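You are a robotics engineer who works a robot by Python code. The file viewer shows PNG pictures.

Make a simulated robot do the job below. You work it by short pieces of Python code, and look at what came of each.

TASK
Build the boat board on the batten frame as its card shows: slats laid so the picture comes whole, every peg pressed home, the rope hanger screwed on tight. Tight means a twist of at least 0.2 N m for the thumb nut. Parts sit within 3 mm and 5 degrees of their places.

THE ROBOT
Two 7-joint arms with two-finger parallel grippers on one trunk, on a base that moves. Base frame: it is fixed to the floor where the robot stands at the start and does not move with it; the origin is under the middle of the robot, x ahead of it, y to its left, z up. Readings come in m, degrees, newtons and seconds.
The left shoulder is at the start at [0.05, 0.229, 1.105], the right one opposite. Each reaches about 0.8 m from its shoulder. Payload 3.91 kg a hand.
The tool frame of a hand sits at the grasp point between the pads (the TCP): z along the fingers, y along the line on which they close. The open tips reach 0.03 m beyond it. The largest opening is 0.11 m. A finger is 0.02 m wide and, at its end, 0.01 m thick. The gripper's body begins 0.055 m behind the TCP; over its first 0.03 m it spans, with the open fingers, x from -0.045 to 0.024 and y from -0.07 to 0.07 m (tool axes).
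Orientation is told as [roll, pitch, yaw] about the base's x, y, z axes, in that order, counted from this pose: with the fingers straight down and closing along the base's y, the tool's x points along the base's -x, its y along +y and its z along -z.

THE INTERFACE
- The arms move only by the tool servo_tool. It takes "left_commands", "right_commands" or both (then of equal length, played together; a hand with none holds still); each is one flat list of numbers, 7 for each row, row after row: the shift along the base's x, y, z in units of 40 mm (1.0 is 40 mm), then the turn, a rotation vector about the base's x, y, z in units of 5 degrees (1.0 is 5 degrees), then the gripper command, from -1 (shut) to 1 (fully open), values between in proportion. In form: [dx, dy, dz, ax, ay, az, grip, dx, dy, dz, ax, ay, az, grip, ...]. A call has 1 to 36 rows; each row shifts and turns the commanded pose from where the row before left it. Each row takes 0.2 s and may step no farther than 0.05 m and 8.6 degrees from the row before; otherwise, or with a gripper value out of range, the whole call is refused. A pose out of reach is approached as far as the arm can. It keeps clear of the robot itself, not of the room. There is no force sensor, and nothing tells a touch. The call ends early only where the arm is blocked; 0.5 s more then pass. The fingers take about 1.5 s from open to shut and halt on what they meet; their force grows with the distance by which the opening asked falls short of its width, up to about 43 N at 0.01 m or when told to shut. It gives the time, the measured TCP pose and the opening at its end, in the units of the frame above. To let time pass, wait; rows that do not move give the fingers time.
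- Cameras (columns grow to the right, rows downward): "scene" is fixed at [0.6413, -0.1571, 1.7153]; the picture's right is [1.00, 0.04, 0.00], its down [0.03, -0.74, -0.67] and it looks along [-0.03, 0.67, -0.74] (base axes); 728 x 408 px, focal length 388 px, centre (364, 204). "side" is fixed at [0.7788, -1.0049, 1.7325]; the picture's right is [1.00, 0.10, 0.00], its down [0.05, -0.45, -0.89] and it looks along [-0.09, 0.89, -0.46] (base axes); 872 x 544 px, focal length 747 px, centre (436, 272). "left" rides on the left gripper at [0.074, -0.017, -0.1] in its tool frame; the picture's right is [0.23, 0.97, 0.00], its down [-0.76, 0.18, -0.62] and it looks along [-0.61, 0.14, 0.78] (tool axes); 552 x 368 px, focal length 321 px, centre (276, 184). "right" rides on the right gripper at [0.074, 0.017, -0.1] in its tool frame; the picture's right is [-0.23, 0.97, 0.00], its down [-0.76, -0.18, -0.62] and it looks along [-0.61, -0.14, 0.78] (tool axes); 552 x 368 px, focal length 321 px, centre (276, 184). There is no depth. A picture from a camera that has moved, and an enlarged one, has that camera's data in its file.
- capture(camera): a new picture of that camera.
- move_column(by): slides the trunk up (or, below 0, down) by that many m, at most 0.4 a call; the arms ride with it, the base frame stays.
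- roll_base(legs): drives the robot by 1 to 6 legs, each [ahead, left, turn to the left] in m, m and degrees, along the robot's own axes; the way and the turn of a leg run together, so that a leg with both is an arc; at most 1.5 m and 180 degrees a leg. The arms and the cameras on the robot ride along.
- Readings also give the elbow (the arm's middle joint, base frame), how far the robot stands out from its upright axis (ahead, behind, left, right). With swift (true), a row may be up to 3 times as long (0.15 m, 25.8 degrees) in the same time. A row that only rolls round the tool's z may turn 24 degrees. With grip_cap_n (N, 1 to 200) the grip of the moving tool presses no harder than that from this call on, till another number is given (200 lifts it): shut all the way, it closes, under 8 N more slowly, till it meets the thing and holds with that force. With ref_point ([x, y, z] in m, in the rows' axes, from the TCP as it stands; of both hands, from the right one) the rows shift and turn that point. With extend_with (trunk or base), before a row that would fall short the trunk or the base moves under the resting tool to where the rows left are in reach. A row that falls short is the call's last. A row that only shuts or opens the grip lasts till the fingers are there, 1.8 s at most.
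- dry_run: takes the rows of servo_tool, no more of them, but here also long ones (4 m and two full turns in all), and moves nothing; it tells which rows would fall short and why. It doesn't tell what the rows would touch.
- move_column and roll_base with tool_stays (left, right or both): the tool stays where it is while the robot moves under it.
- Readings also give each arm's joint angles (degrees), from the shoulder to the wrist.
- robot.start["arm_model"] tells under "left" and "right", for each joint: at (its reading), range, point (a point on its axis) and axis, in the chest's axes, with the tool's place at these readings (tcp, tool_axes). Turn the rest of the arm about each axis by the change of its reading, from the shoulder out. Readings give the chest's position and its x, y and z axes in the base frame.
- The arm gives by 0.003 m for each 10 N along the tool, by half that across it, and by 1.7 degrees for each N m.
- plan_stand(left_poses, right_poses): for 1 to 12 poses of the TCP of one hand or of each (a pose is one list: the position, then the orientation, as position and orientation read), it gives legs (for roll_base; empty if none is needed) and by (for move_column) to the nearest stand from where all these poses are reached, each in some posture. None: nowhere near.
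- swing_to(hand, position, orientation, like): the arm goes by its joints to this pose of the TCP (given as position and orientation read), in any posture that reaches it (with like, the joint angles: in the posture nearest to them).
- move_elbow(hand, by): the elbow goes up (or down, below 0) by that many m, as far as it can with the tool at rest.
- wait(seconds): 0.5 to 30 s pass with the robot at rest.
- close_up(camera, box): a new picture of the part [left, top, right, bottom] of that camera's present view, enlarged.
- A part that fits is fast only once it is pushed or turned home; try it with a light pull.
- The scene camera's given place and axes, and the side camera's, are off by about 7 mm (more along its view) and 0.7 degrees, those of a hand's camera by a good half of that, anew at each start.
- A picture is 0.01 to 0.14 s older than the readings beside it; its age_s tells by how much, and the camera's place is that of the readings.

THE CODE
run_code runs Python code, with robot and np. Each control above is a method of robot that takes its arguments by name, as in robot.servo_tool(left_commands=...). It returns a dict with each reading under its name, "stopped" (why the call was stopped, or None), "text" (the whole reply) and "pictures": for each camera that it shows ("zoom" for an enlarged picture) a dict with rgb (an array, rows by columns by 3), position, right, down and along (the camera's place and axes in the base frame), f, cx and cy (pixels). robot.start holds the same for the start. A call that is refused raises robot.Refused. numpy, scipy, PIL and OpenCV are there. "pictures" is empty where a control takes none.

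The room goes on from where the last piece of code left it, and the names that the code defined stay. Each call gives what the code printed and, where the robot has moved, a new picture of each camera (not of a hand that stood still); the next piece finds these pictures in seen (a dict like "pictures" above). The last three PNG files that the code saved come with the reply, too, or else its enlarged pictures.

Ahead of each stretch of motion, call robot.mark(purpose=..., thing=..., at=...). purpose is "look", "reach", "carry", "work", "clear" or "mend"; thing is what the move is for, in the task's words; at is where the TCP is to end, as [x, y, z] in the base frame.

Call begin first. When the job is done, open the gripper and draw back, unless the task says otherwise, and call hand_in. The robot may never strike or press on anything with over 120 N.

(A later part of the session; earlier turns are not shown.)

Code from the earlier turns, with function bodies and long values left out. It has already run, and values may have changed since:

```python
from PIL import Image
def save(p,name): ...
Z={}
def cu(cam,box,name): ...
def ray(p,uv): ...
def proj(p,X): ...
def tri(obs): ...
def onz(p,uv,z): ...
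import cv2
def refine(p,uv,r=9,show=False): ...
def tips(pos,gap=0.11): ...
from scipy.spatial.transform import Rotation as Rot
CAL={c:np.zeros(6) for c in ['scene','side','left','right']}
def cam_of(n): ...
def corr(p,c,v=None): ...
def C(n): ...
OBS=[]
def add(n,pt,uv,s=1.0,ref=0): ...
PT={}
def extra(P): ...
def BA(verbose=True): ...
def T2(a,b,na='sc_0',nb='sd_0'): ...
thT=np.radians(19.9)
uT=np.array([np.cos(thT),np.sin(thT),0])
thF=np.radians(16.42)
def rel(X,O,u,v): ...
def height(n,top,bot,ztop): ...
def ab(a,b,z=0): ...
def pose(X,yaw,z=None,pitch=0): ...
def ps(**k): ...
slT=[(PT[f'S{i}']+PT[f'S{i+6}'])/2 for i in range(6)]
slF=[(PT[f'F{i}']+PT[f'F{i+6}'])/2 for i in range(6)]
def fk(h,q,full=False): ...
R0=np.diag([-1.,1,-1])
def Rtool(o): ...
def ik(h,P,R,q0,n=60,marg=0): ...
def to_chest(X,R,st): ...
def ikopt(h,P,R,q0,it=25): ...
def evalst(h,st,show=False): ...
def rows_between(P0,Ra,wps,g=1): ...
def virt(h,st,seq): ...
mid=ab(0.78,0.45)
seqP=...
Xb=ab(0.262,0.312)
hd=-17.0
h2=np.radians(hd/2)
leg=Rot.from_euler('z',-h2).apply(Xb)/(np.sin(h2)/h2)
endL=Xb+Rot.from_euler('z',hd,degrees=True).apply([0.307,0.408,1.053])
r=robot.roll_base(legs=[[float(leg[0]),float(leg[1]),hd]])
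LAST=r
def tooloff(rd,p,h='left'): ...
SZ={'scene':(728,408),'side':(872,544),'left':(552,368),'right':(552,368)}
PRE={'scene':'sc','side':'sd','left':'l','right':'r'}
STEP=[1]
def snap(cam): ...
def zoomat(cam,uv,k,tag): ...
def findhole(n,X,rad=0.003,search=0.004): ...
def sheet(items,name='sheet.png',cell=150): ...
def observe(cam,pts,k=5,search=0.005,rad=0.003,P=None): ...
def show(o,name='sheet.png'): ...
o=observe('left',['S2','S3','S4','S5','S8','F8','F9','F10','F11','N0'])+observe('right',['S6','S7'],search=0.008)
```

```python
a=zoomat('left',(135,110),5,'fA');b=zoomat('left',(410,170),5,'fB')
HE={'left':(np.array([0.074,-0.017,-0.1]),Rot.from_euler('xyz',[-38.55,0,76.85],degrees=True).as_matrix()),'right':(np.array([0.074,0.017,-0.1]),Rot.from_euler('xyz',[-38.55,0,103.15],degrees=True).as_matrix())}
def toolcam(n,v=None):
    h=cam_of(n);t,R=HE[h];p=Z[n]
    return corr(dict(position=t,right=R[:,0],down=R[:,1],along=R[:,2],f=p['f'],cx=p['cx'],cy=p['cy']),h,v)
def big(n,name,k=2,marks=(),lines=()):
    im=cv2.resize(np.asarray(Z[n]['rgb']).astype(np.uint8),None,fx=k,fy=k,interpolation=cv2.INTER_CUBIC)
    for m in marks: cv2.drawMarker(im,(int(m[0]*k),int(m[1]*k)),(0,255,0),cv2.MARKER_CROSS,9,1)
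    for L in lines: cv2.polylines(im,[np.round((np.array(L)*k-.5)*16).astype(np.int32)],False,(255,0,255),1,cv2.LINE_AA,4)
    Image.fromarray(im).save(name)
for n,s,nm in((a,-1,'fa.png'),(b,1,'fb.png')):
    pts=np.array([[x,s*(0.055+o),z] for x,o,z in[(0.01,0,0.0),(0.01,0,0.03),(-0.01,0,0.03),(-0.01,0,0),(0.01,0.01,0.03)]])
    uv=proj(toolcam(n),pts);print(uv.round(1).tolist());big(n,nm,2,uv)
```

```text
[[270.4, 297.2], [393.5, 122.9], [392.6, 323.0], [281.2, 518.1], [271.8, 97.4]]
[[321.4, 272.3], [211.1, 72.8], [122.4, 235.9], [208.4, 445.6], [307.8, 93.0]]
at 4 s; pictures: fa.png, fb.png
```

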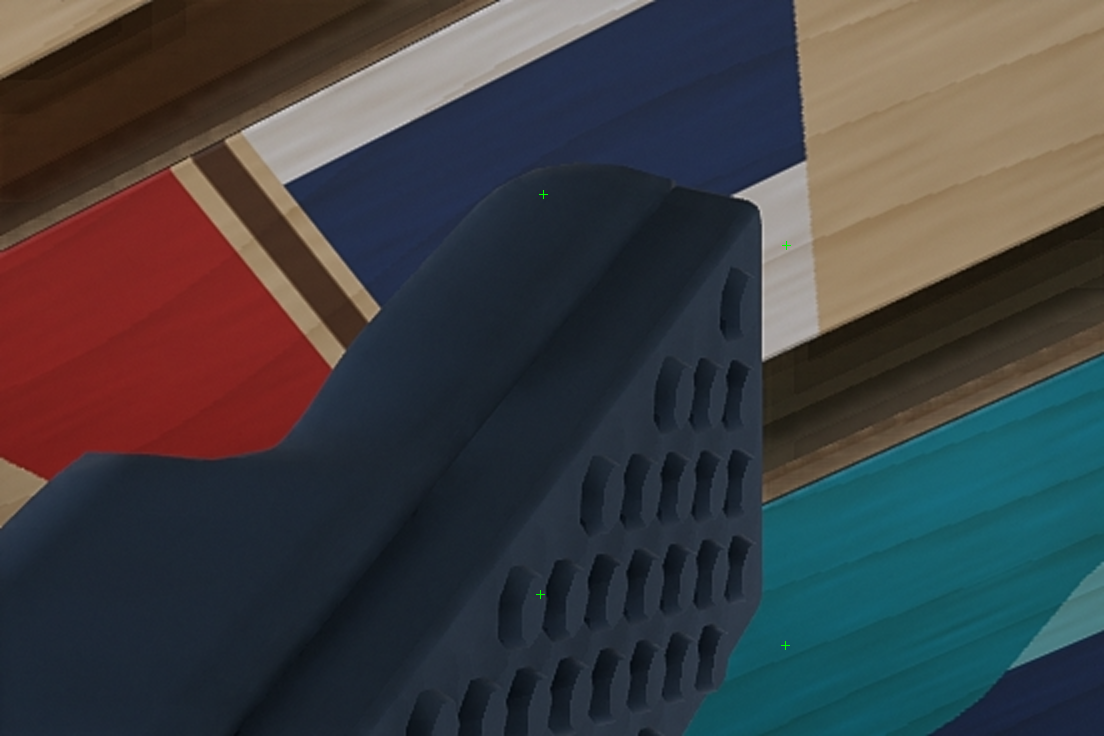

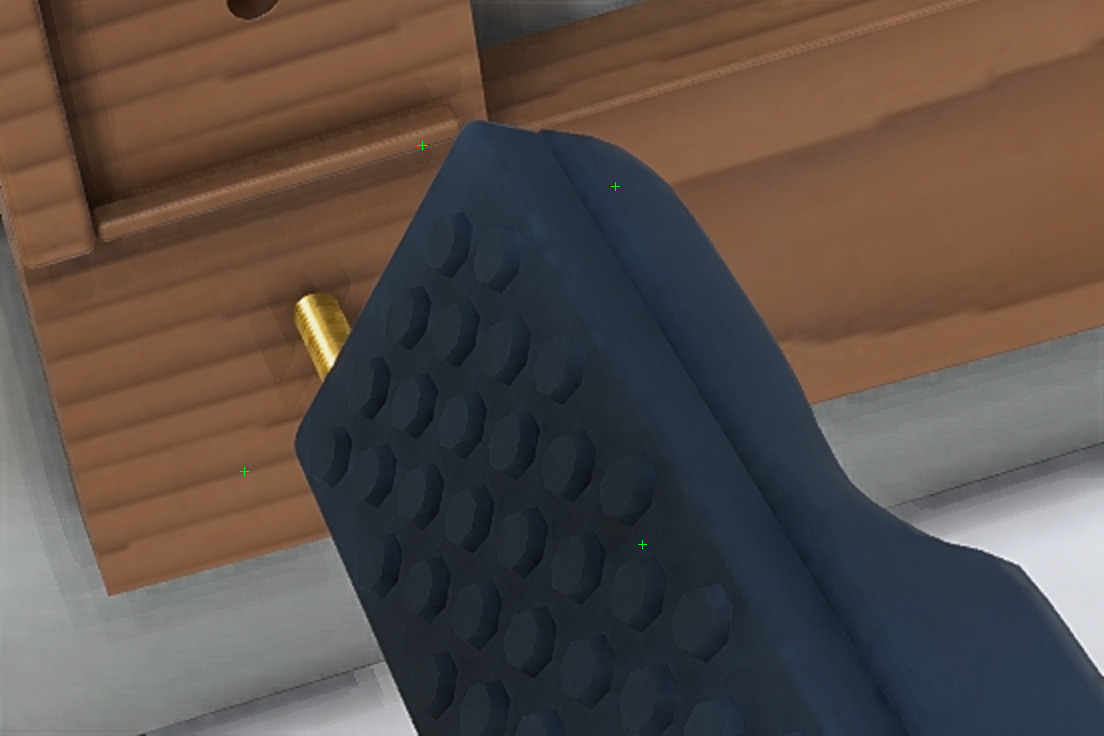

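```python
PAR={};PRI={}
def par(k,v,s=None,m=None):
    PAR[k]=np.array(v,float)
    if s is not None: PRI[k]=(np.array(v if m is None else m,float),np.array(s,float)*np.ones(len(v)))
for c in CAL: par(c,CAL[c],np.array([np.radians(0.45)]*3+[0.004,0.004,0.008])*(1 if c in('scene','side') else 0.6),np.zeros(6))
par('fing',[0.0006,0.01,0.03],[0.0006,0.0004,0.0004])
cF=np.mean([PT[f'F{i}'] for i in range(12)],0)
par('frame',[cF[0],cF[1],thF]);par('z0',[0.8002]);par('zS',[0.0058]);par('zN',[-0.004])
for i in range(6): par(f'sl{i}',[slT[i][0],slT[i][1],thT])
for k in ['E0','N0','N1']: par(k,PT[k][:2])
par('E1',[0.9612,0.3231],0.01)
par('pegs',[*np.mean([PT[f'P{i}'] for i in range(12)],0)[:2],thT,0.04,0.042,0.025])
par('stud',[0.022],0.002)
def world(k,V=None):
    V=V or PAR;z0=V['z0'][0]
    def pl(f,a,b,z): c,s=np.cos(f[2]),np.sin(f[2]);return np.array([f[0]+c*a-s*b,f[1]+s*a+c*b,z])
    if k in V and k[0] in 'EN': return np.r_[V[k],z0+V['zN'][0]]
    if k in V: return V[k]
    i=int(k[1:])
    if k[0]=='F':
        if i<12: return pl(V['frame'],-0.125+0.05*(i%6),0.125 if i<6 else -0.125,z0)
        return pl(V['frame'],0.175,0.125 if i%2==0 else -0.125,z0+(V['stud'][0] if i<14 else 0))
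    if k[0]=='S': return pl(V[f'sl{i%6}'],0,0.125 if i<6 else -0.125,z0+V['zS'][0])
    if k[0]=='H': return pl(V[f'row{i%6}'],0,0.125 if i<6 else -0.125,z0+0.010)
    if k[0]=='P': g=V['pegs'];return pl(g,(i%4-1.5)*g[3],(1-i//4)*g[4],z0+g[5])
def step_of(n): return int(n.split('_')[0][1:])
TP0={}
def regstep(h,s,rd,pic,cmd=None):
    t,Rc=HE[h];Rp=np.array([pic['right'],pic['down'],pic['along']]).T;U,_,Vt=np.linalg.svd(Rp);Rp=U@Vt
    R2=Rp@Rc.T;R1=Rtool(rd[h+'_orientation']);R=Rot.from_matrix([R1,R2]).mean().as_matrix()
    P=(np.array(rd[h+'_position'])+np.array(pic['position'])-R@t)/2
    TP0[h,s]=(P,R,rd[h+'_finger_gap']);par(f'tp_{h}{s}',np.zeros(6),[0.0008]*3+[np.radians(0.06)]*3)
def tcp(h,s,V=None):
    V=V or PAR;P,R,g=TP0[h,s];v=V[f'tp_{h}{s}'];return P+v[:3],Rot.from_rotvec(v[3:]).as_matrix()@R
def C(n,V=None):
    V=V or PAR;c=cam_of(n)
    if c in('scene','side'): return corr(Z[n],c,V[c])
    p=toolcam(n,V[c]);P,R=tcp(c,step_of(n),V)
    return dict(p,position=P+R@p['position'],right=R@p['right'],down=R@p['down'],along=R@p['along'])
def point(key,V=None):
    V=V or PAR
    if isinstance(key,str): return world(key,V)
    if key[0]=='fing':
        _,h,s,sy,sx=key;P,R=tcp(h,s,V);d,w,z=V['fing'];return P+R@np.array([sx*w,sy*(TP0[h,s][2]/2+d),z])
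    if key[0]=='held':
        _,h,s,k,loc=key;P,R=tcp(h,s,V);v=V[k];return P+R@(v[:3]+Rot.from_rotvec(v[3:]).apply(loc))
for h in('left','right'):
    regstep(h,0,robot.start,robot.start['pictures'][h]);regstep(h,1,LAST,Z[PRE[h]+'1_full'])
ren={'lfa':('fing','left',0,1,1),'lfb':('fing','left',0,1,-1),'rfa':('fing','right',0,1,1),'rfb':('fing','right',0,1,-1)}
OBS=[(n,ren.get(k,k),uv,s) for n,k,uv,s in OBS]
def radof(k): return 0.0035 if k[0] in 'SH' else 0.0037 if k[0]=='E' else 0.003
def f_scale(n): return 1
from scipy.sparse import lil_matrix
class Rec(dict):
    def __getitem__(s,k): s.used.add(k);return dict.__getitem__(s,k)
def BA(free=None,verbose=True):
    keys=[k for k in PAR if free is None or k in free];idx={};o=0
    for k in keys: idx[k]=slice(o,o+len(PAR[k]));o+=len(PAR[k])
    grp={}
    for ob in OBS: grp.setdefault(ob[0],[]).append(ob)
    def res(n,V):
        g=grp[n];return ((proj(C(n,V),np.array([point(ob[1],V) for ob in g]))-np.array([ob[2] for ob in g]))/np.array([ob[3] for ob in g])[:,None]).ravel()
    dep={}
    for n in grp:
        V=Rec(PAR);V.used=set();res(n,V);d=[k for k in V.used if k in idx]
        if d: dep[n]=d
    for it in range(6):
        H=np.eye(o)*1e-2;b=np.zeros(o);worst=[]
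        for n,d in dep.items():
            r=res(n,PAR);cols=[];J=[]
            for k in d:
                for j in range(len(PAR[k])):
                    V=dict(PAR);v=PAR[k].copy();v[j]+=1e-6;V[k]=v;J.append((res(n,V)-r)/1e-6);cols.append(idx[k].start+j)
            J=np.array(J).T;w=1/np.sqrt(1+(r/2)**2);H[np.ix_(cols,cols)]+=J.T@(J*w[:,None]);b[cols]+=J.T@(w*r);worst.append((round(float(np.abs(r).max()),1),n))
        for k in keys:
            if k in PRI: m,s=PRI[k];i=np.arange(o)[idx[k]];H[i,i]+=1/s**2;b[i]+=(PAR[k]-m)/s**2
        dx=-np.linalg.solve(H,b)
        for k in keys: PAR[k]=PAR[k]+dx[idx[k]]
        if np.abs(dx).max()<2e-5:break
    sd=np.sqrt(np.diag(np.linalg.inv(H)));BA.sd={k:sd[idx[k]] for k in keys}
    for k in list(PT): PT[k]=world(k)
    for c in CAL: CAL[c]=PAR[c]
    print('worst',sorted(worst,reverse=True)[:4])
    if verbose:
        for k in keys:
            if not k.startswith('tp_') or verbose>1: print(k,(PAR[k]*1000).round(1),'+-',(BA.sd[k]*1000).round(1))
PT['E1']=world('E1');add('sd_rope','E1',(771,295),1.5)
def observe(cam,pts,k=5,search=0.004,quiet=False):
    n0=snap(cam);out=[];W,H=SZ[cam]
    for key in pts:
        X=point(key);uv=proj(C(n0),X)
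        if not(5<uv[0]<W-5 and 5<uv[1]<H-5): continue
        tag=key if isinstance(key,str) else f'{key[3]}{"+" if key[4][0]>0 else "-"}'
        n=zoomat(cam,uv,k,tag);f=findhole(n,X,radof(key) if isinstance(key,str) else 0.0035,search)
        if f is None: continue
        p=C(n);sc=p['f']/((X-p['position'])@p['along'])
        out.append((n,key,f[0],f[1],f[2],sc))
        if not quiet: print(cam,tag,np.round(uv),'score %.2f'%f[1],'off mm',np.round(f[2],1))
    return out
def accept(o,skip=(),mins=0.55):
    for n,key,uv,s,off,sc in o:
        if n in skip or s<mins: continue
        OBS.append((n,key,np.array(uv),max(0.5,0.0001*sc)))
o=observe('left',['S2','S3','S4','S5','S8','F8','F9','F10','F11','N0'],search=0.005)+observe('right',['S6','S7'],search=0.006)
show(o);accept(o)
add('l1_fA',('fing','left',1,-1,1),(382,101.5),2.5);add('l1_fA',('fing','left',1,-1,-1),(381,306),3);add('l1_fB',('fing','left',1,1,1),(235.5,59.5),2.5);add('l1_fB',('fing','left',1,1,-1),(146,220),2.5)
add('l1_fB','F13',(158,153),4)
BA(verbose=2)
```

```text
left S2 [211.  59.] score 1.07 off mm [ 1.8 -0.6]
left S3 [238. 108.] score 1.01 off mm [2.5 0. ]
left S4 [264. 152.] score 1.16 off mm [ 2.1 -0.5]
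left S5 [280. 184.] score 1.16 off mm [ 2.3 -0.3]
left S8 [ 37. 142.] score 1.11 off mm [ 2.  -0.3]
left F9 [363.  55.] score 1.26 off mm [ 1.7 -0.3]
left F10 [371.  97.] score 1.34 off mm [ 1.9 -0.3]
left F11 [378. 133.] score 1.32 off mm [ 2.1 -0.3]
left N0 [249. 225.] score 1.64 off mm [1.2 0.7]
right S7 [393.  48.] score 0.93 off mm [-0.4  3. ]
worst [(11.7, 'l1_fB'), (1.4, 'sc_frame'), (0.8, 'sd_frame'), (0.8, 'l1_fA')]
scene [-8.7 10.7 -8.3 -1.1 -0.5  1.9] +- [1.1 1.5 1.4 1.6 1.4 1.3]
side [-2.5  5.9 -4.1  1.  -1.8 -3.3] +- [0.7 1.2 1.1 2.1 1.3 1.8]
left [ 4.3 -4.7  2.3 -1.7 -0.5  1. ] +- [1.9 1.5 1.3 0.3 0.4 0.9]
right [ 1.2  0.3 -0.3  0.1 -0.9 -1.6] +- [4.2 4.2 4.6 1.7 1.8 3.7]
fing [ 0.8  9.8 30. ] +- [0.3 0.1 0.4]
frame [526.9 882.9 287.8] +- [0.9 0.7 1.5]
z0 [799.7] +- [1.]
zS [5.8] +- [0.3]
zN [-2.9] +- [0.5]
sl0 [505.6 451.7 346.6] +- [0.6 0.7 2.1]
sl1 [563.  472.4 346.5] +- [0.6 0.7 2.2]
sl2 [620.3 493.2 346.7] +- [0.7 0.7 1.5]
sl3 [677.1 513.7 343.1] +- [0.8 0.7 4.8]
sl4 [738.6 538.1 346.9] +- [0.7 0.7 2.1]
sl5 [792.4 555.2 346.3] +- [0.7 0.8 2.2]
E0 [723.4 251. ] +- [0.8 1. ]
N0 [835.9 617.6] +- [0.9 0.8]
N1 [892.2 421. ] +- [0.8 1.1]
E1 [962.6 322.3] +- [1.  1.4]
pegs [624.7 259.3 347.   39.9  41.8  25.1] +- [0.7 0.9 4.1 0.2 0.3 0.7]
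stud [20.3] +- [0.7]
tp_left0 [-0.   0.4 -0.1  0.1  0.1  0.1] +- [0.6 0.6 0.6 1.  1.  1. ]
tp_left1 [-0.1 -0.4  0.3 -0.4  0.2 -0.1] +- [0.6 0.6 0.6 1.  1.  0.9]
tp_right0 [ 0.2 -0.2 -0.3 -0.  -0.  -0. ] +- [0.7 0.7 0.7 1.  1.  1. ]
tp_right1 [-0.1  0.1 -0.   0.   0.   0. ] +- [0.8 0.8 0.8 1.  1.  1. ]
at 4 s; pictures: sheet.png
```

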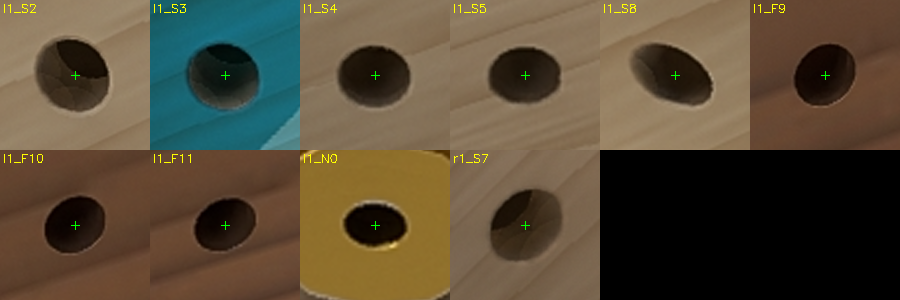

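```python
OBS=[(n,('F15' if (n=='l1_fB' and k=='F13') else k),uv,s) for n,k,uv,s in OBS]
BA(verbose=0)
def G(gap): return float(np.clip(gap/0.055-1,-1,1))
CMD={h:[*tcp(h,1),1.0] for h in('left','right')}
for h in CMD: CMD[h][1]=Rtool([0,0,-16.95])
def yawof(R): return Rot.from_matrix(R@R0.T).as_euler('xyz',degrees=True)
def plan(h,wps,yaw=None,R=None,g=None,v=0.035,w=7.5,rnd=0.03,rot_span=(0,1),g_at=0.0,turn=None,nmin=1,ease=True):
    """rows along a rounded polyline; turn spread over rot_span of the way"""
    P0,Ra,g0=CMD[h];pts=[np.array(P0)]+[np.array(p,float) for p in wps]
    path=[pts[0]]
    for i in range(1,len(pts)-1):
        a,b,c=pts[i-1],pts[i],pts[i+1];la,lc=np.linalg.norm(b-a),np.linalg.norm(c-b)
        if la<1e-6 or lc<1e-6: continue
        p=b+(a-b)/la*min(rnd,la*(0.7 if i==1 else 0.5));q=b+(c-b)/lc*min(rnd,lc*(0.7 if i==len(pts)-2 else 0.5))
        path+=[(1-t)**2*p+2*t*(1-t)*b+t*t*q for t in np.linspace(0,1,9)]
    path=np.array(path+[pts[-1]]);s=np.r_[0,np.cumsum(np.linalg.norm(np.diff(path,axis=0),axis=1))];L=s[-1]
    if yaw is not None and R is None: R=Rtool([0,0,yaw])
    if R is None: R=Ra
    pre=Rot.from_euler('z',turn or 0,degrees=True)
    rv=Rot.from_matrix(R@(pre.as_matrix()@Ra).T).as_rotvec()
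    for n in range(nmin,80):
        t=np.arange(n+1)/n
        if ease and n>3:
            e=min(0.3,3.0/n);sp=np.minimum(1,np.minimum((t[1:]-.5/n)/e,(1-t[1:]+.5/n)/e));u=np.r_[0,np.cumsum(sp)];u/=u[-1]
        else: u=t
        Ps=np.stack([np.interp(u*L,s,path[:,k]) for k in range(3)],1) if L>1e-9 else np.repeat(path[:1],n+1,0)
        fr=np.clip((u-rot_span[0])/(rot_span[1]-rot_span[0]),0,1)
        Rs=[Rot.from_rotvec(rv*f)*Rot.from_euler('z',(turn or 0)*f,degrees=True) for f in fr]
        dP=np.diff(Ps,axis=0);dR=np.degrees([(Rs[i+1]*Rs[i].inv()).as_rotvec() for i in range(n)])
        if np.linalg.norm(dP,axis=1).max()<=v and np.linalg.norm(dR,axis=1).max()<=w: break
    g1=g0 if g is None else g
    rows=np.c_[dP/0.04,dR/5,np.where(u[1:]>=g_at,g1,g0)]
    return rows
def apply(h,rows):
    P,R,g=CMD[h]
    for r in rows: P=P+r[:3]*0.04;R=Rot.from_rotvec(np.radians(r[3:6]*5)).as_matrix()@R;g=r[6]
    CMD[h]=[P,R,g]
def flat(r): return [float(x) for x in np.asarray(r).ravel()]
def dry(rows,h='left'): return robot.dry_run(**{h+'_commands':flat(rows)})['text']
def report(r,h='left'):
    global LAST;LAST=r;P,R,g=CMD[h]
    print('t',r['time_s'],'stopped',r['stopped'],'pos',r[h+'_position'],'err mm',((np.array(r[h+'_position'])-P)*1000).round(1),'ori',r[h+'_orientation'],'cmd',yawof(R).round(2),'gap',r[h+'_finger_gap'],'q',r[h+'_joint angles'],'chest z',r['chest position'][2])
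    if r['stopped']: print(r['text'])
def run(rows,h='left',check=True,**kw):
    rows=np.asarray(rows,float)
    if check:
        t=dry(rows[:36],h)
        if 'every row' not in t: print(t);raise RuntimeError('not in reach')
    for i in range(0,len(rows),36):
        r=robot.servo_tool(**{h+'_commands':flat(rows[i:i+36])},**kw);apply(h,rows[i:i+36])
        if r['stopped']: break
    report(r,h);return r
def mark(p,t,X): robot.mark(purpose=p,thing=t,at=[round(float(x),4) for x in X])
def newstep(h='left'):
    STEP[0]+=1;n=snap(h);regstep(h,STEP[0],LAST,Z[n]);CM[STEP[0]]=[np.copy(x) for x in CMD[h]];return STEP[0]
CM={}
def slatc(i): v=PAR[f'sl{i}'];return np.array([v[0],v[1],PAR['z0'][0]+PAR['zS'][0]]),np.degrees(v[2])
def rowc(j): return (world(f'F{j}')+world(f'F{j+6}'))/2,np.degrees(PAR['frame'][2])
c,y=slatc(3);H=c+[0,0,0.03+0.07]
st=(0.1403,0.3822,-17,1.105)
Pc,Rc=to_chest(H,Rtool([0,0,y-90]),st);q,ok=ikopt('left',Pc,Rc,[70,70,-80,90,85,-85,0]);print(H,y,q.round(1),ok)
Xr=np.array([0.1403,0.3822,0])+Rot.from_euler('z',-17,degrees=True).apply([0.26,-0.40,1.02])
rr=plan('right',[Xr],yaw=-17-45);print(Xr,len(rr),dry(rr,'right'))
```

```text
worst [(1.4, 'sc_frame'), (1.1, 'l1_fB'), (0.8, 'l1_fA'), (0.6, 'sd_frame')]
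[0.6771 0.5137 0.9056] 19.65915603547098 [ 94.4  55.3 -97.5  98.5  91.9 -85.8 -10.3] True
[ 0.272  -0.0763  1.02  ] 16 every row is in reach
at 4 s; pictures: scene, side
```

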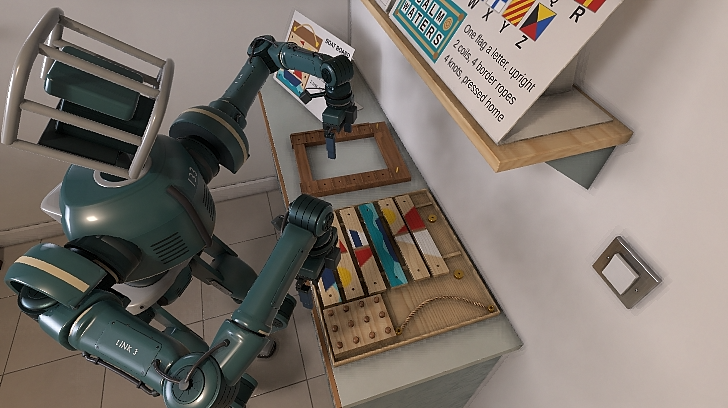

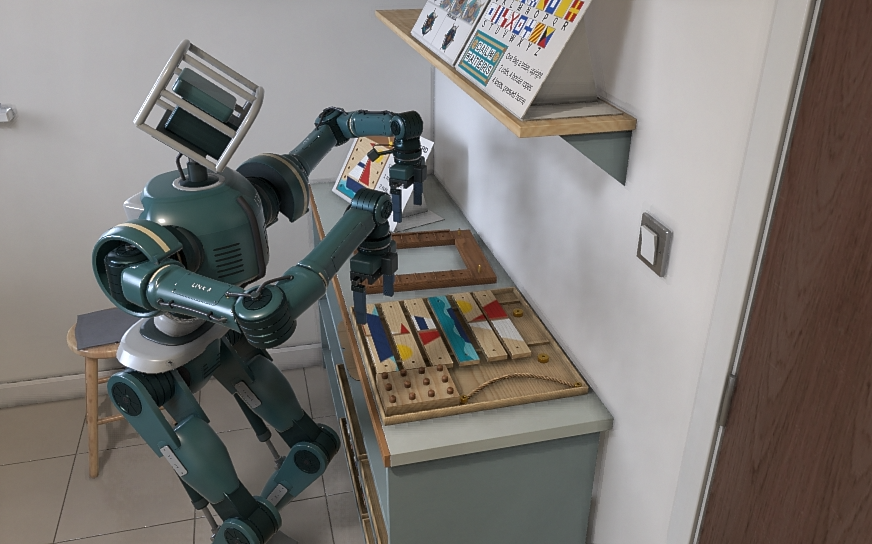

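```python
q0=np.array(LAST['left_joint angles']);Rb=Rot.from_euler('z',-17,degrees=True).as_matrix()
tr=[Rb@fk('left',q0+(q-q0)*t)[0]+[st[0],st[1],st[3]] for t in np.linspace(0,1,9)];print(np.array(tr))
assert min(p[2] for p in tr)>0.89 and max(p@uT for p in tr)<0.9
mark('clear','painted slats (free hand out of the way)',Xr)
run(rr,'right')
mark('reach','painted slat with the waves',H)
r=robot.swing_to(hand='left',position=flat(H),orientation=[0,0,19.85-90],like=flat(q))
CMD['left']=[H.copy(),Rtool([0,0,19.85-90]),1.0];report(r)
s=newstep()
o=observe('left',[f'S{i}' for i in range(12)]+['N1','E0']);show(o)
```

```text
[[0.5534 0.6826 1.052 ]
 [0.5689 0.6793 1.0236]
 [0.5852 0.6653 0.9953]
 [0.6016 0.6422 0.9694]
 [0.6171 0.613  0.9472]
 [0.6314 0.5815 0.9296]
 [0.645  0.552  0.9164]
 [0.6596 0.5283 0.9081]
 [0.6771 0.5137 0.9056]]
t 7.7 stopped None pos [0.2718, -0.0754, 1.0183] err mm [-0.2  0.9 -1.7] ori [-0.1, 0.1, -62.0] cmd [  0.   0. -62.] gap 0.1102 q [99.3, 99.9, -74.4, 131.3, -74.3, 109.5, -101.0] chest z 1.104
t 10.9 stopped None pos [0.6775, 0.5138, 0.9057] err mm [0.4 0.1 0.1] ori [0.1, -0.2, -70.5] cmd [  0.     0.   -70.15] gap 0.1101 q [91.1, 55.5, -93.5, 98.3, 90.2, -87.1, -10.8] chest z 1.108
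left S6 [ 17. 184.] score 0.91 off mm [-0.2 -1. ]
left S7 [ 98. 197.] score 0.39 off mm [0.7 3.7]
left S8 [175. 209.] score 1.10 off mm [ 0.2 -0.7]
left S9 [245. 220.] score 1.06 off mm [ 1.1 -0.5]
left S10 [320. 230.] score 1.07 off mm [-0.  -0.7]
left S11 [378. 241.] score 1.01 off mm [-0.1 -0.7]
left N1 [406. 264.] score 1.19 off mm [-0.3 -0.5]
left E0 [187. 293.] score 0.19 off mm [2.5 0.3]
at 11 s; pictures: scene, right, left, side, sheet.png
```

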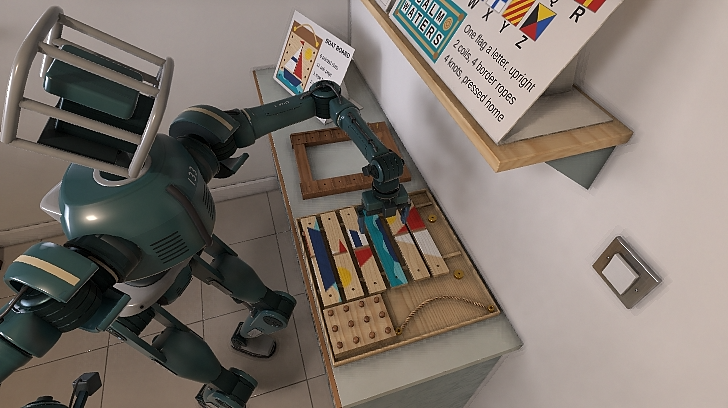

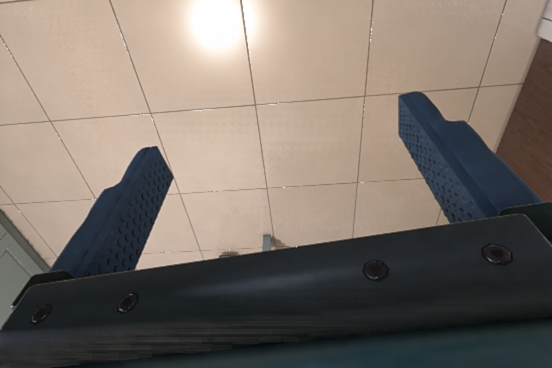

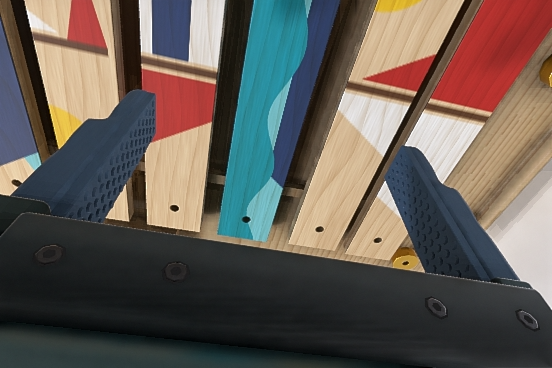

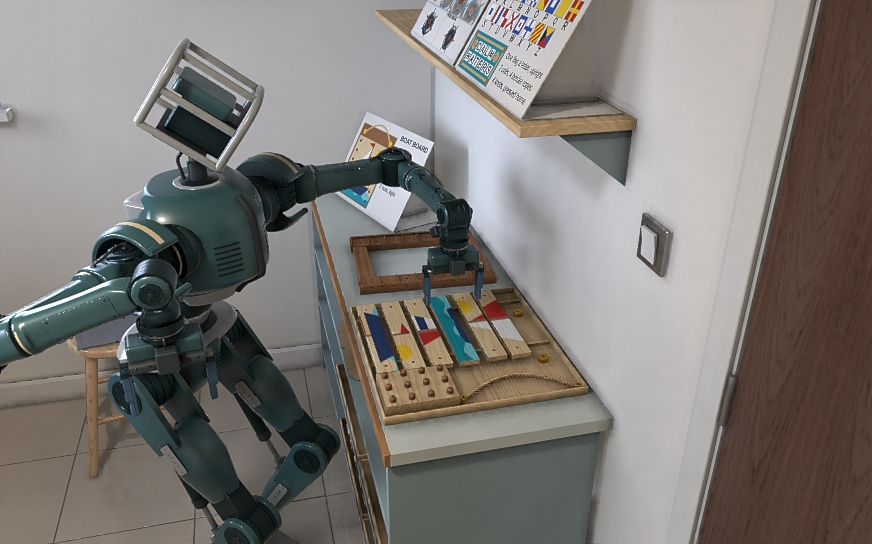

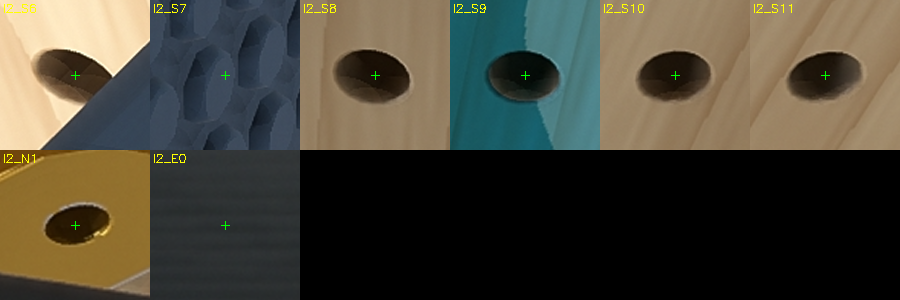

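```python
accept(o,skip=['l2_S6'],mins=0.7)
allh=[f'S{i}' for i in range(12)]+[f'F{i}' for i in range(12)]+['N0','N1','E0','E1']
o1=observe('scene',allh,k=6,search=0.002,quiet=True);o2=observe('side',allh,k=6,search=0.002,quiet=True)
show(o1,'s1.png');show(o2,'s2.png')
print([(x[1],round(x[3],2),x[4].round(1).tolist()) for x in o1]);print([(x[1],round(x[3],2),x[4].round(1).tolist()) for x in o2])
def dryseq(seq,h='left'):
    P0,Ra,_=CMD[h];return robot.dry_run(**{h+'_commands':rows_between(P0,Ra,[(np.array([X[0],X[1],z]),Rtool([0,0,y])) for X,z,y in seq])})['text']
seqS=[(slT[3],0.83,-70),(slT[3],0.89,-70),(slF[0],0.9,-74),(slF[0],0.83,-74),(slT[5],0.9,-70),(slT[5],0.83,-70),(mid,0.9,20),(slF[2],0.9,106),(slF[2],0.83,106),(slT[4],0.9,110),(slT[4],0.83,110),(mid,0.9,20),(slF[4],0.83,-74),(slT[1],0.83,-70),(slF[5],0.83,-74)]
print(dryseq(seqS));print(dryseq([(slT[0],0.83,-70),(mid,0.9,20),(slF[1],0.9,106),(slF[1],0.83,106)]));print(dryseq(seqP))
```

```text
[('S0', 1.22, [0.0, 0.0]), ('S1', 1.26, [0.1, 0.1]), ('S2', 1.29, [0.2, 0.2]), ('S3', 0.43, [1.8, 0.9]), ('S4', 0.33, [2.0, -0.6]), ('S5', 0.4, [1.2, 1.8]), ('S6', 1.3, [0.0, 0.0]), ('S7', 1.24, [0.1, 0.1]), ('S8', 1.25, [0.1, 0.2]), ('S9', 1.05, [1.1, 0.0]), ('S10', 1.25, [-0.0, 0.0]), ('S11', 1.23, [-0.0, 0.1]), ('F0', 1.36, [0.0, -0.1]), ('F1', 1.35, [0.0, -0.1]), ('F2', 1.39, [0.1, -0.1]), ('F3', 1.36, [0.1, -0.1]), ('F4', 0.15, [0.8, -2.3]), ('F5', 0.49, [-2.7, 2.1]), ('F6', 1.27, [0.1, -0.1]), ('F7', 1.33, [0.1, -0.1]), ('F8', 1.32, [0.2, -0.1]), ('F9', 1.28, [0.1, -0.0]), ('F10', 1.26, [0.1, 0.1]), ('F11', 0.78, [2.4, -2.8]), ('N0', 1.66, [-0.2, 0.1]), ('N1', 1.43, [0.1, 0.1]), ('E0', 1.32, [-0.1, -0.1]), ('E1', 1.35, [-0.3, -0.2])]
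[('S0', 0.97, [-0.1, -0.1]), ('S1', 1.02, [-0.0, 0.0]), ('S2', 1.02, [0.0, 0.0]), ('S3', 0.8, [0.3, -0.1]), ('S4', 1.01, [0.2, -0.0]), ('S5', 1.14, [0.1, -0.1]), ('S6', 1.05, [-0.1, 0.0]), ('S7', 1.01, [-0.1, 0.0]), ('S8', 1.04, [-0.0, 0.1]), ('S9', 0.86, [1.0, -0.0]), ('S10', 1.07, [0.1, -0.0]), ('S11', 0.99, [0.1, 0.0]), ('F0', 1.05, [0.1, -0.1]), ('F1', 1.06, [0.1, -0.1]), ('F2', 1.09, [0.1, -0.1]), ('F3', 1.09, [0.1, -0.1]), ('F4', 1.04, [0.2, -0.0]), ('F5', 0.33, [-2.8, 2.1]), ('F6', 1.05, [0.1, -0.0]), ('F7', 1.08, [0.1, 0.0]), ('F8', 1.06, [0.1, 0.0]), ('F9', 0.51, [-0.9, 2.3]), ('F10', 1.01, [0.0, 0.0]), ('F11', 0.33, [2.0, 1.0]), ('N0', 1.34, [0.0, 0.0]), ('N1', 1.31, [0.1, 0.1]), ('E0', 1.09, [-0.2, 0.5]), ('E1', 1.15, [0.2, 0.2])]
every row is in reach
every row is in reach
every row is in reach
at 11 s; pictures: scene, side, s1.png, s2.png
```

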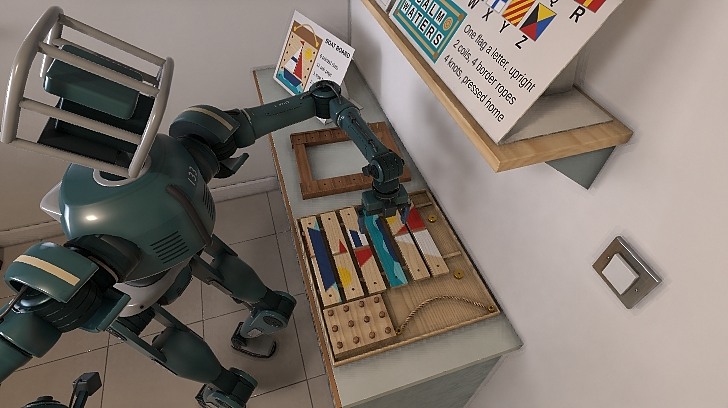

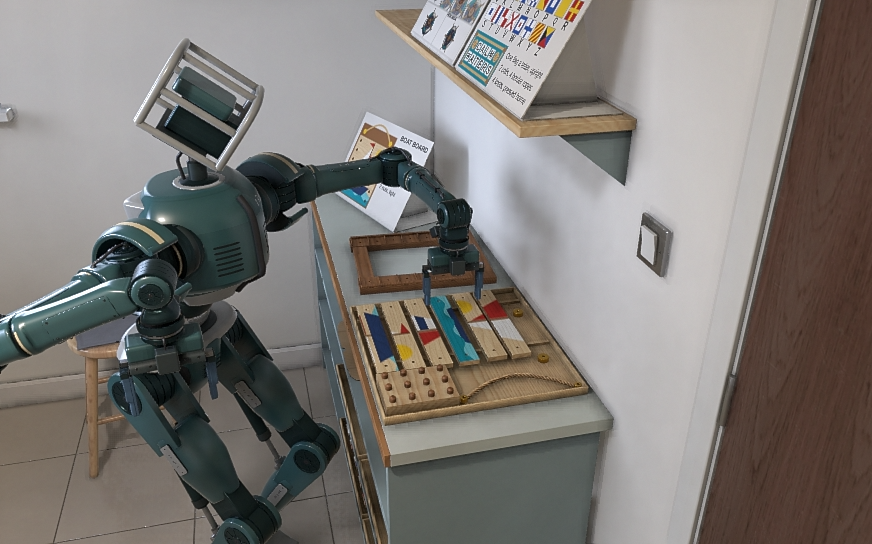

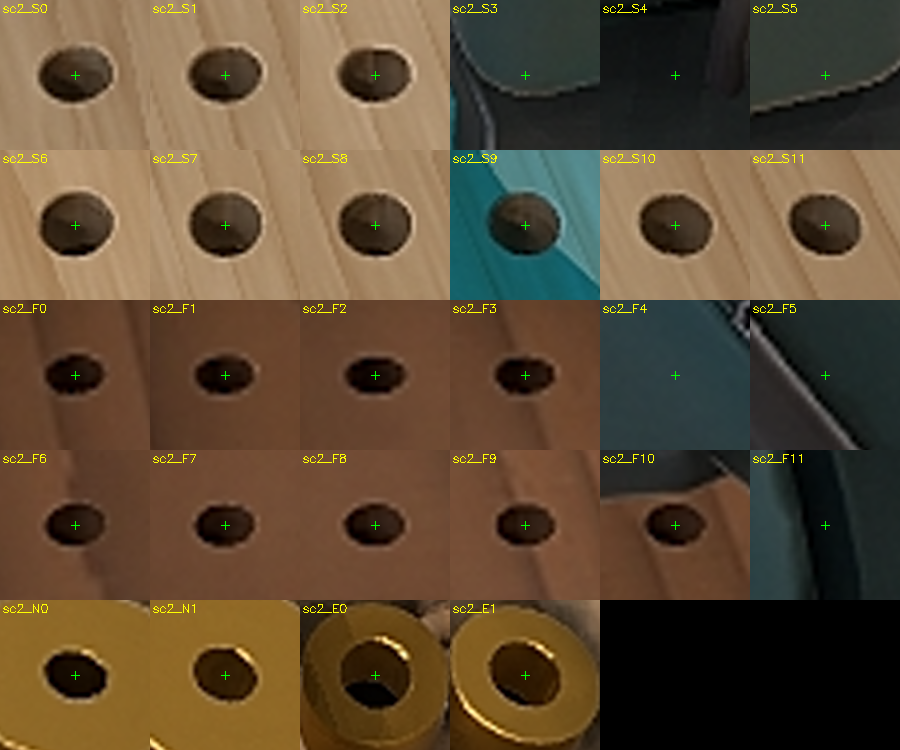

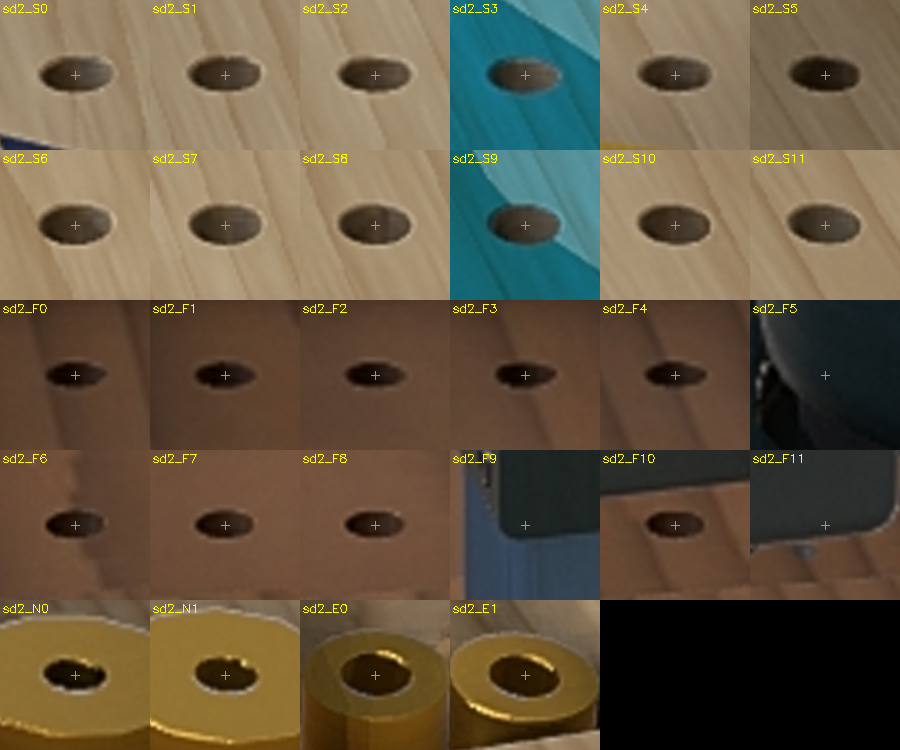

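```python
OBS=[ob for ob in OBS if not(ob[1] in('S3','S9') and ob[0] in('sc_slatA','sc_slatB','sd_tray'))]
accept(o1+o2,skip=['sc2_E0','sc2_E1','sd2_E0','sd2_E1'],mins=0.79)
BA(verbose=1)
def terr(s=None,h='left'):
    s=s or STEP[0];P,R=tcp(h,s);Pc,Rc,_=CM[s];return P-Pc,np.degrees(Rot.from_matrix(R@Rc.T).as_rotvec())
print('tracking error',terr())
c,y=slatc(3);e,er=terr()
T=c+[0,0,0.03+0.005]-e
mark('reach','painted slat with the waves',c+[0,0,0.022])
run(plan('left',[T],yaw=y-90,g=G(0.051),v=0.02,nmin=6))
s=newstep();P,R=tcp('left',s);print(P-c,terr())
a=zoomat('left',(285,125),2.5,'g');
p=C(a);L=[proj(p,np.array([c+Rot.from_euler('z',y,degrees=True).apply([sx*0.0225,t,0]) for t in(-0.06,0.04)])) for sx in(-1,1)]
big(a,'g.png',2,[proj(p,point(('fing','left',s,sy,sx))) for sy in(-1,1) for sx in(-1,1)],L)
```

```text
worst [(1.4, 'sc_frame'), (1.1, 'l1_fB'), (0.9, 'l1_fA'), (0.8, 'sd2_S3')]
scene [-9.2 11.2 -8.5 -1.8 -1.1  1.8] +- [0.8 1.2 1.1 1.2 1.1 0.9]
side [-2.4  5.8 -4.3  1.  -1.6 -2.9] +- [0.4 1.2 0.8 2.  1.  1.2]
left [ 4.9 -4.7  2.1 -1.7 -0.4  0.9] +- [1.6 1.3 1.1 0.2 0.4 0.8]
right [ 1.4  0.2 -0.4  0.1 -1.  -1.7] +- [4.2 4.2 4.6 1.7 1.8 3.7]
fing [ 0.8  9.8 30. ] +- [0.3 0.1 0.4]
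frame [526.8 883.1 287.9] +- [0.8 0.6 1.3]
z0 [799.4] +- [0.8]
zS [5.8] +- [0.2]
zN [-2.9] +- [0.2]
sl0 [505.4 451.8 346.6] +- [0.5 0.5 1.5]
sl1 [562.8 472.5 346.4] +- [0.5 0.5 1.5]
sl2 [620.3 493.3 346.5] +- [0.5 0.5 1.4]
sl3 [677.6 514.  346.8] +- [0.5 0.6 1.4]
sl4 [738.6 538.3 346.8] +- [0.5 0.6 1.5]
sl5 [792.4 555.3 346.4] +- [0.6 0.6 1.5]
E0 [723.4 251.2] +- [0.7 0.8]
N0 [835.8 617.7] +- [0.6 0.7]
N1 [892.1 420.9] +- [0.6 0.7]
E1 [962.5 322.5] +- [0.8 1.2]
pegs [624.6 259.5 347.1  39.9  41.8  25.1] +- [0.6 0.8 4.1 0.2 0.3 0.6]
stud [21.1] +- [0.7]
tracking error (array([ 0.0014, -0.0001, -0.0002]), array([-0.1201, -0.1261, -0.3534]))
t 12.4 stopped None pos [0.6756, 0.5151, 0.8413] err mm [-0.5  1.   1. ] ori [0.1, -0.2, -70.5] cmd [  0.     0.   -70.13] gap 0.0517 q [83.7, 54.7, -95.5, 96.9, 85.0, -79.8, -10.7] chest z 1.1081
[-0.0009  0.0001  0.0357] (array([0.0006, 0.0001, 0.0005]), array([-0.1691, -0.0982, -0.3492]))
at 12 s; pictures: scene, left, side, g.png
```

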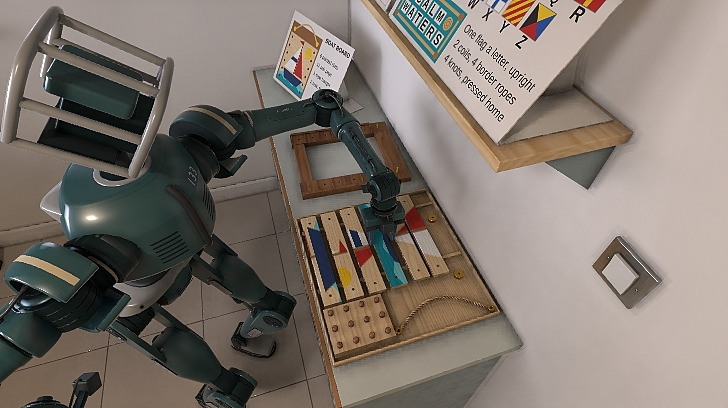

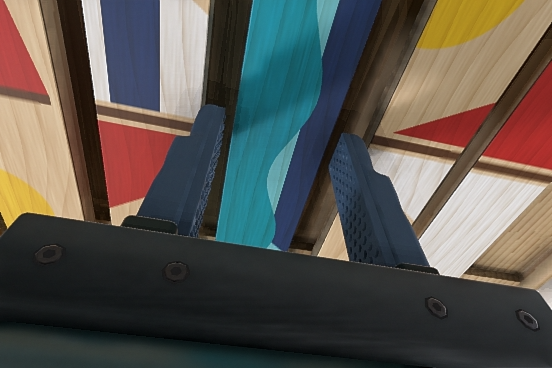

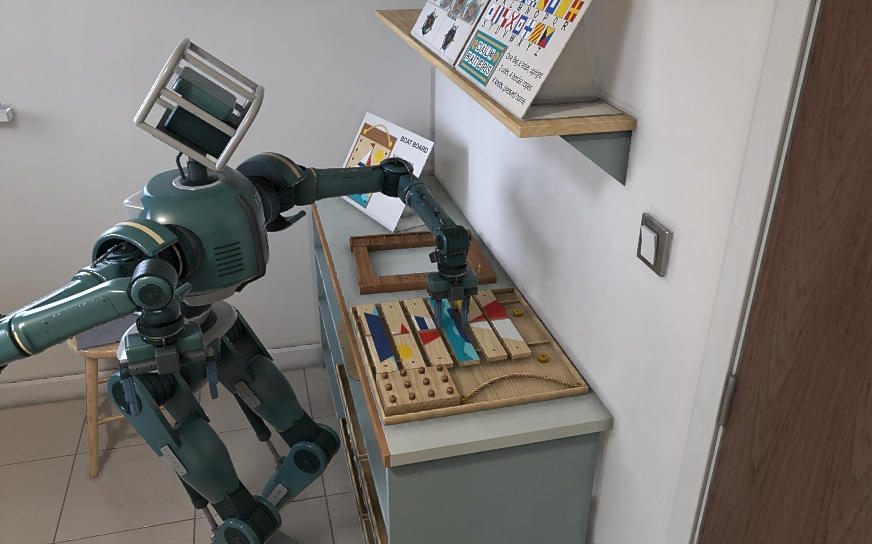

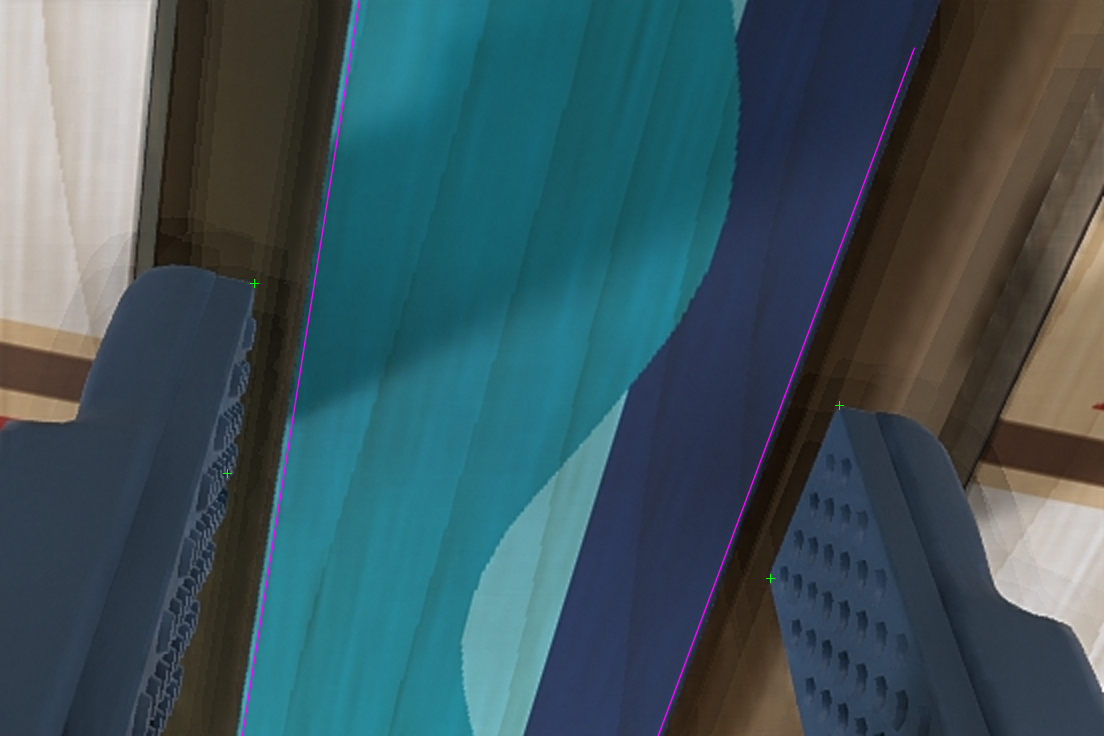

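```python
add(a,('fing','left',s,-1,1),(127,141.7),1.5);add(a,('fing','left',s,1,1),(419,202),1.5);add(a,('fing','left',s,1,-1),(384.5,289.5),1.5)
BA(verbose=0)
e2,er2=terr(2);e3,er3=terr(3);e=(e2+e3)/2;print(e,er3)
c,y=slatc(3)
T=c+[0,0,0.03-0.008]-e
rows=plan('left',[T],yaw=y-90-er3[2],v=0.008,nmin=2)
rows=np.r_[rows,[[0,0,0,0,0,0,G(0.051)]],[[0,0,0,0,0,0,-1]]]
run(rows,grip_cap_n=25)
s=newstep();P,R=tcp('left',s);print(P-c,terr())
o=observe('scene',['S3','S9','S2','S8'],k=6,search=0.002)+observe('side',['S3','S9','S2','S8'],k=6,search=0.002)
```

```text
worst [(1.4, 'sc_frame'), (1.1, 'l1_fB'), (0.9, 'l1_fA'), (0.8, 'sd2_S3')]
[0.001  0.     0.0002] [-0.1691 -0.0982 -0.3492]
t 13.9 stopped None pos [0.676, 0.5145, 0.8268] err mm [-0.6  0.5 -0.1] ori [0.1, -0.2, -69.8] cmd [  0.     0.   -69.79] gap 0.0451 q [82.2, 54.3, -95.8, 96.2, 84.0, -78.3, -10.3] chest z 1.1081
[-0.0003 -0.0001  0.0215] (array([ 0.0007, -0.    , -0.0003]), array([-0.1704, -0.0955, -0.0537]))
scene S3 [368. 210.] score 0.84 off mm [-0.7  0.3]
scene S9 [397. 277.] score 1.05 off mm [-0.4  0.3]
scene S2 [349. 214.] score 1.30 off mm [0.1 0.1]
scene S8 [375. 283.] score 1.21 off mm [0.1 0.1]
side S3 [439. 301.] score 0.22 off mm [-2.3  0.7]
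side S9 [467. 355.] score 0.85 off mm [-0.4  0.1]
side S2 [415. 304.] score 1.02 off mm [-0.  0.]
side S8 [440. 358.] score 1.02 off mm [-0.  0.]
at 14 s; pictures: scene, left, side, 179_zoom.png, 180_zoom.png, 181_zoom.png
```

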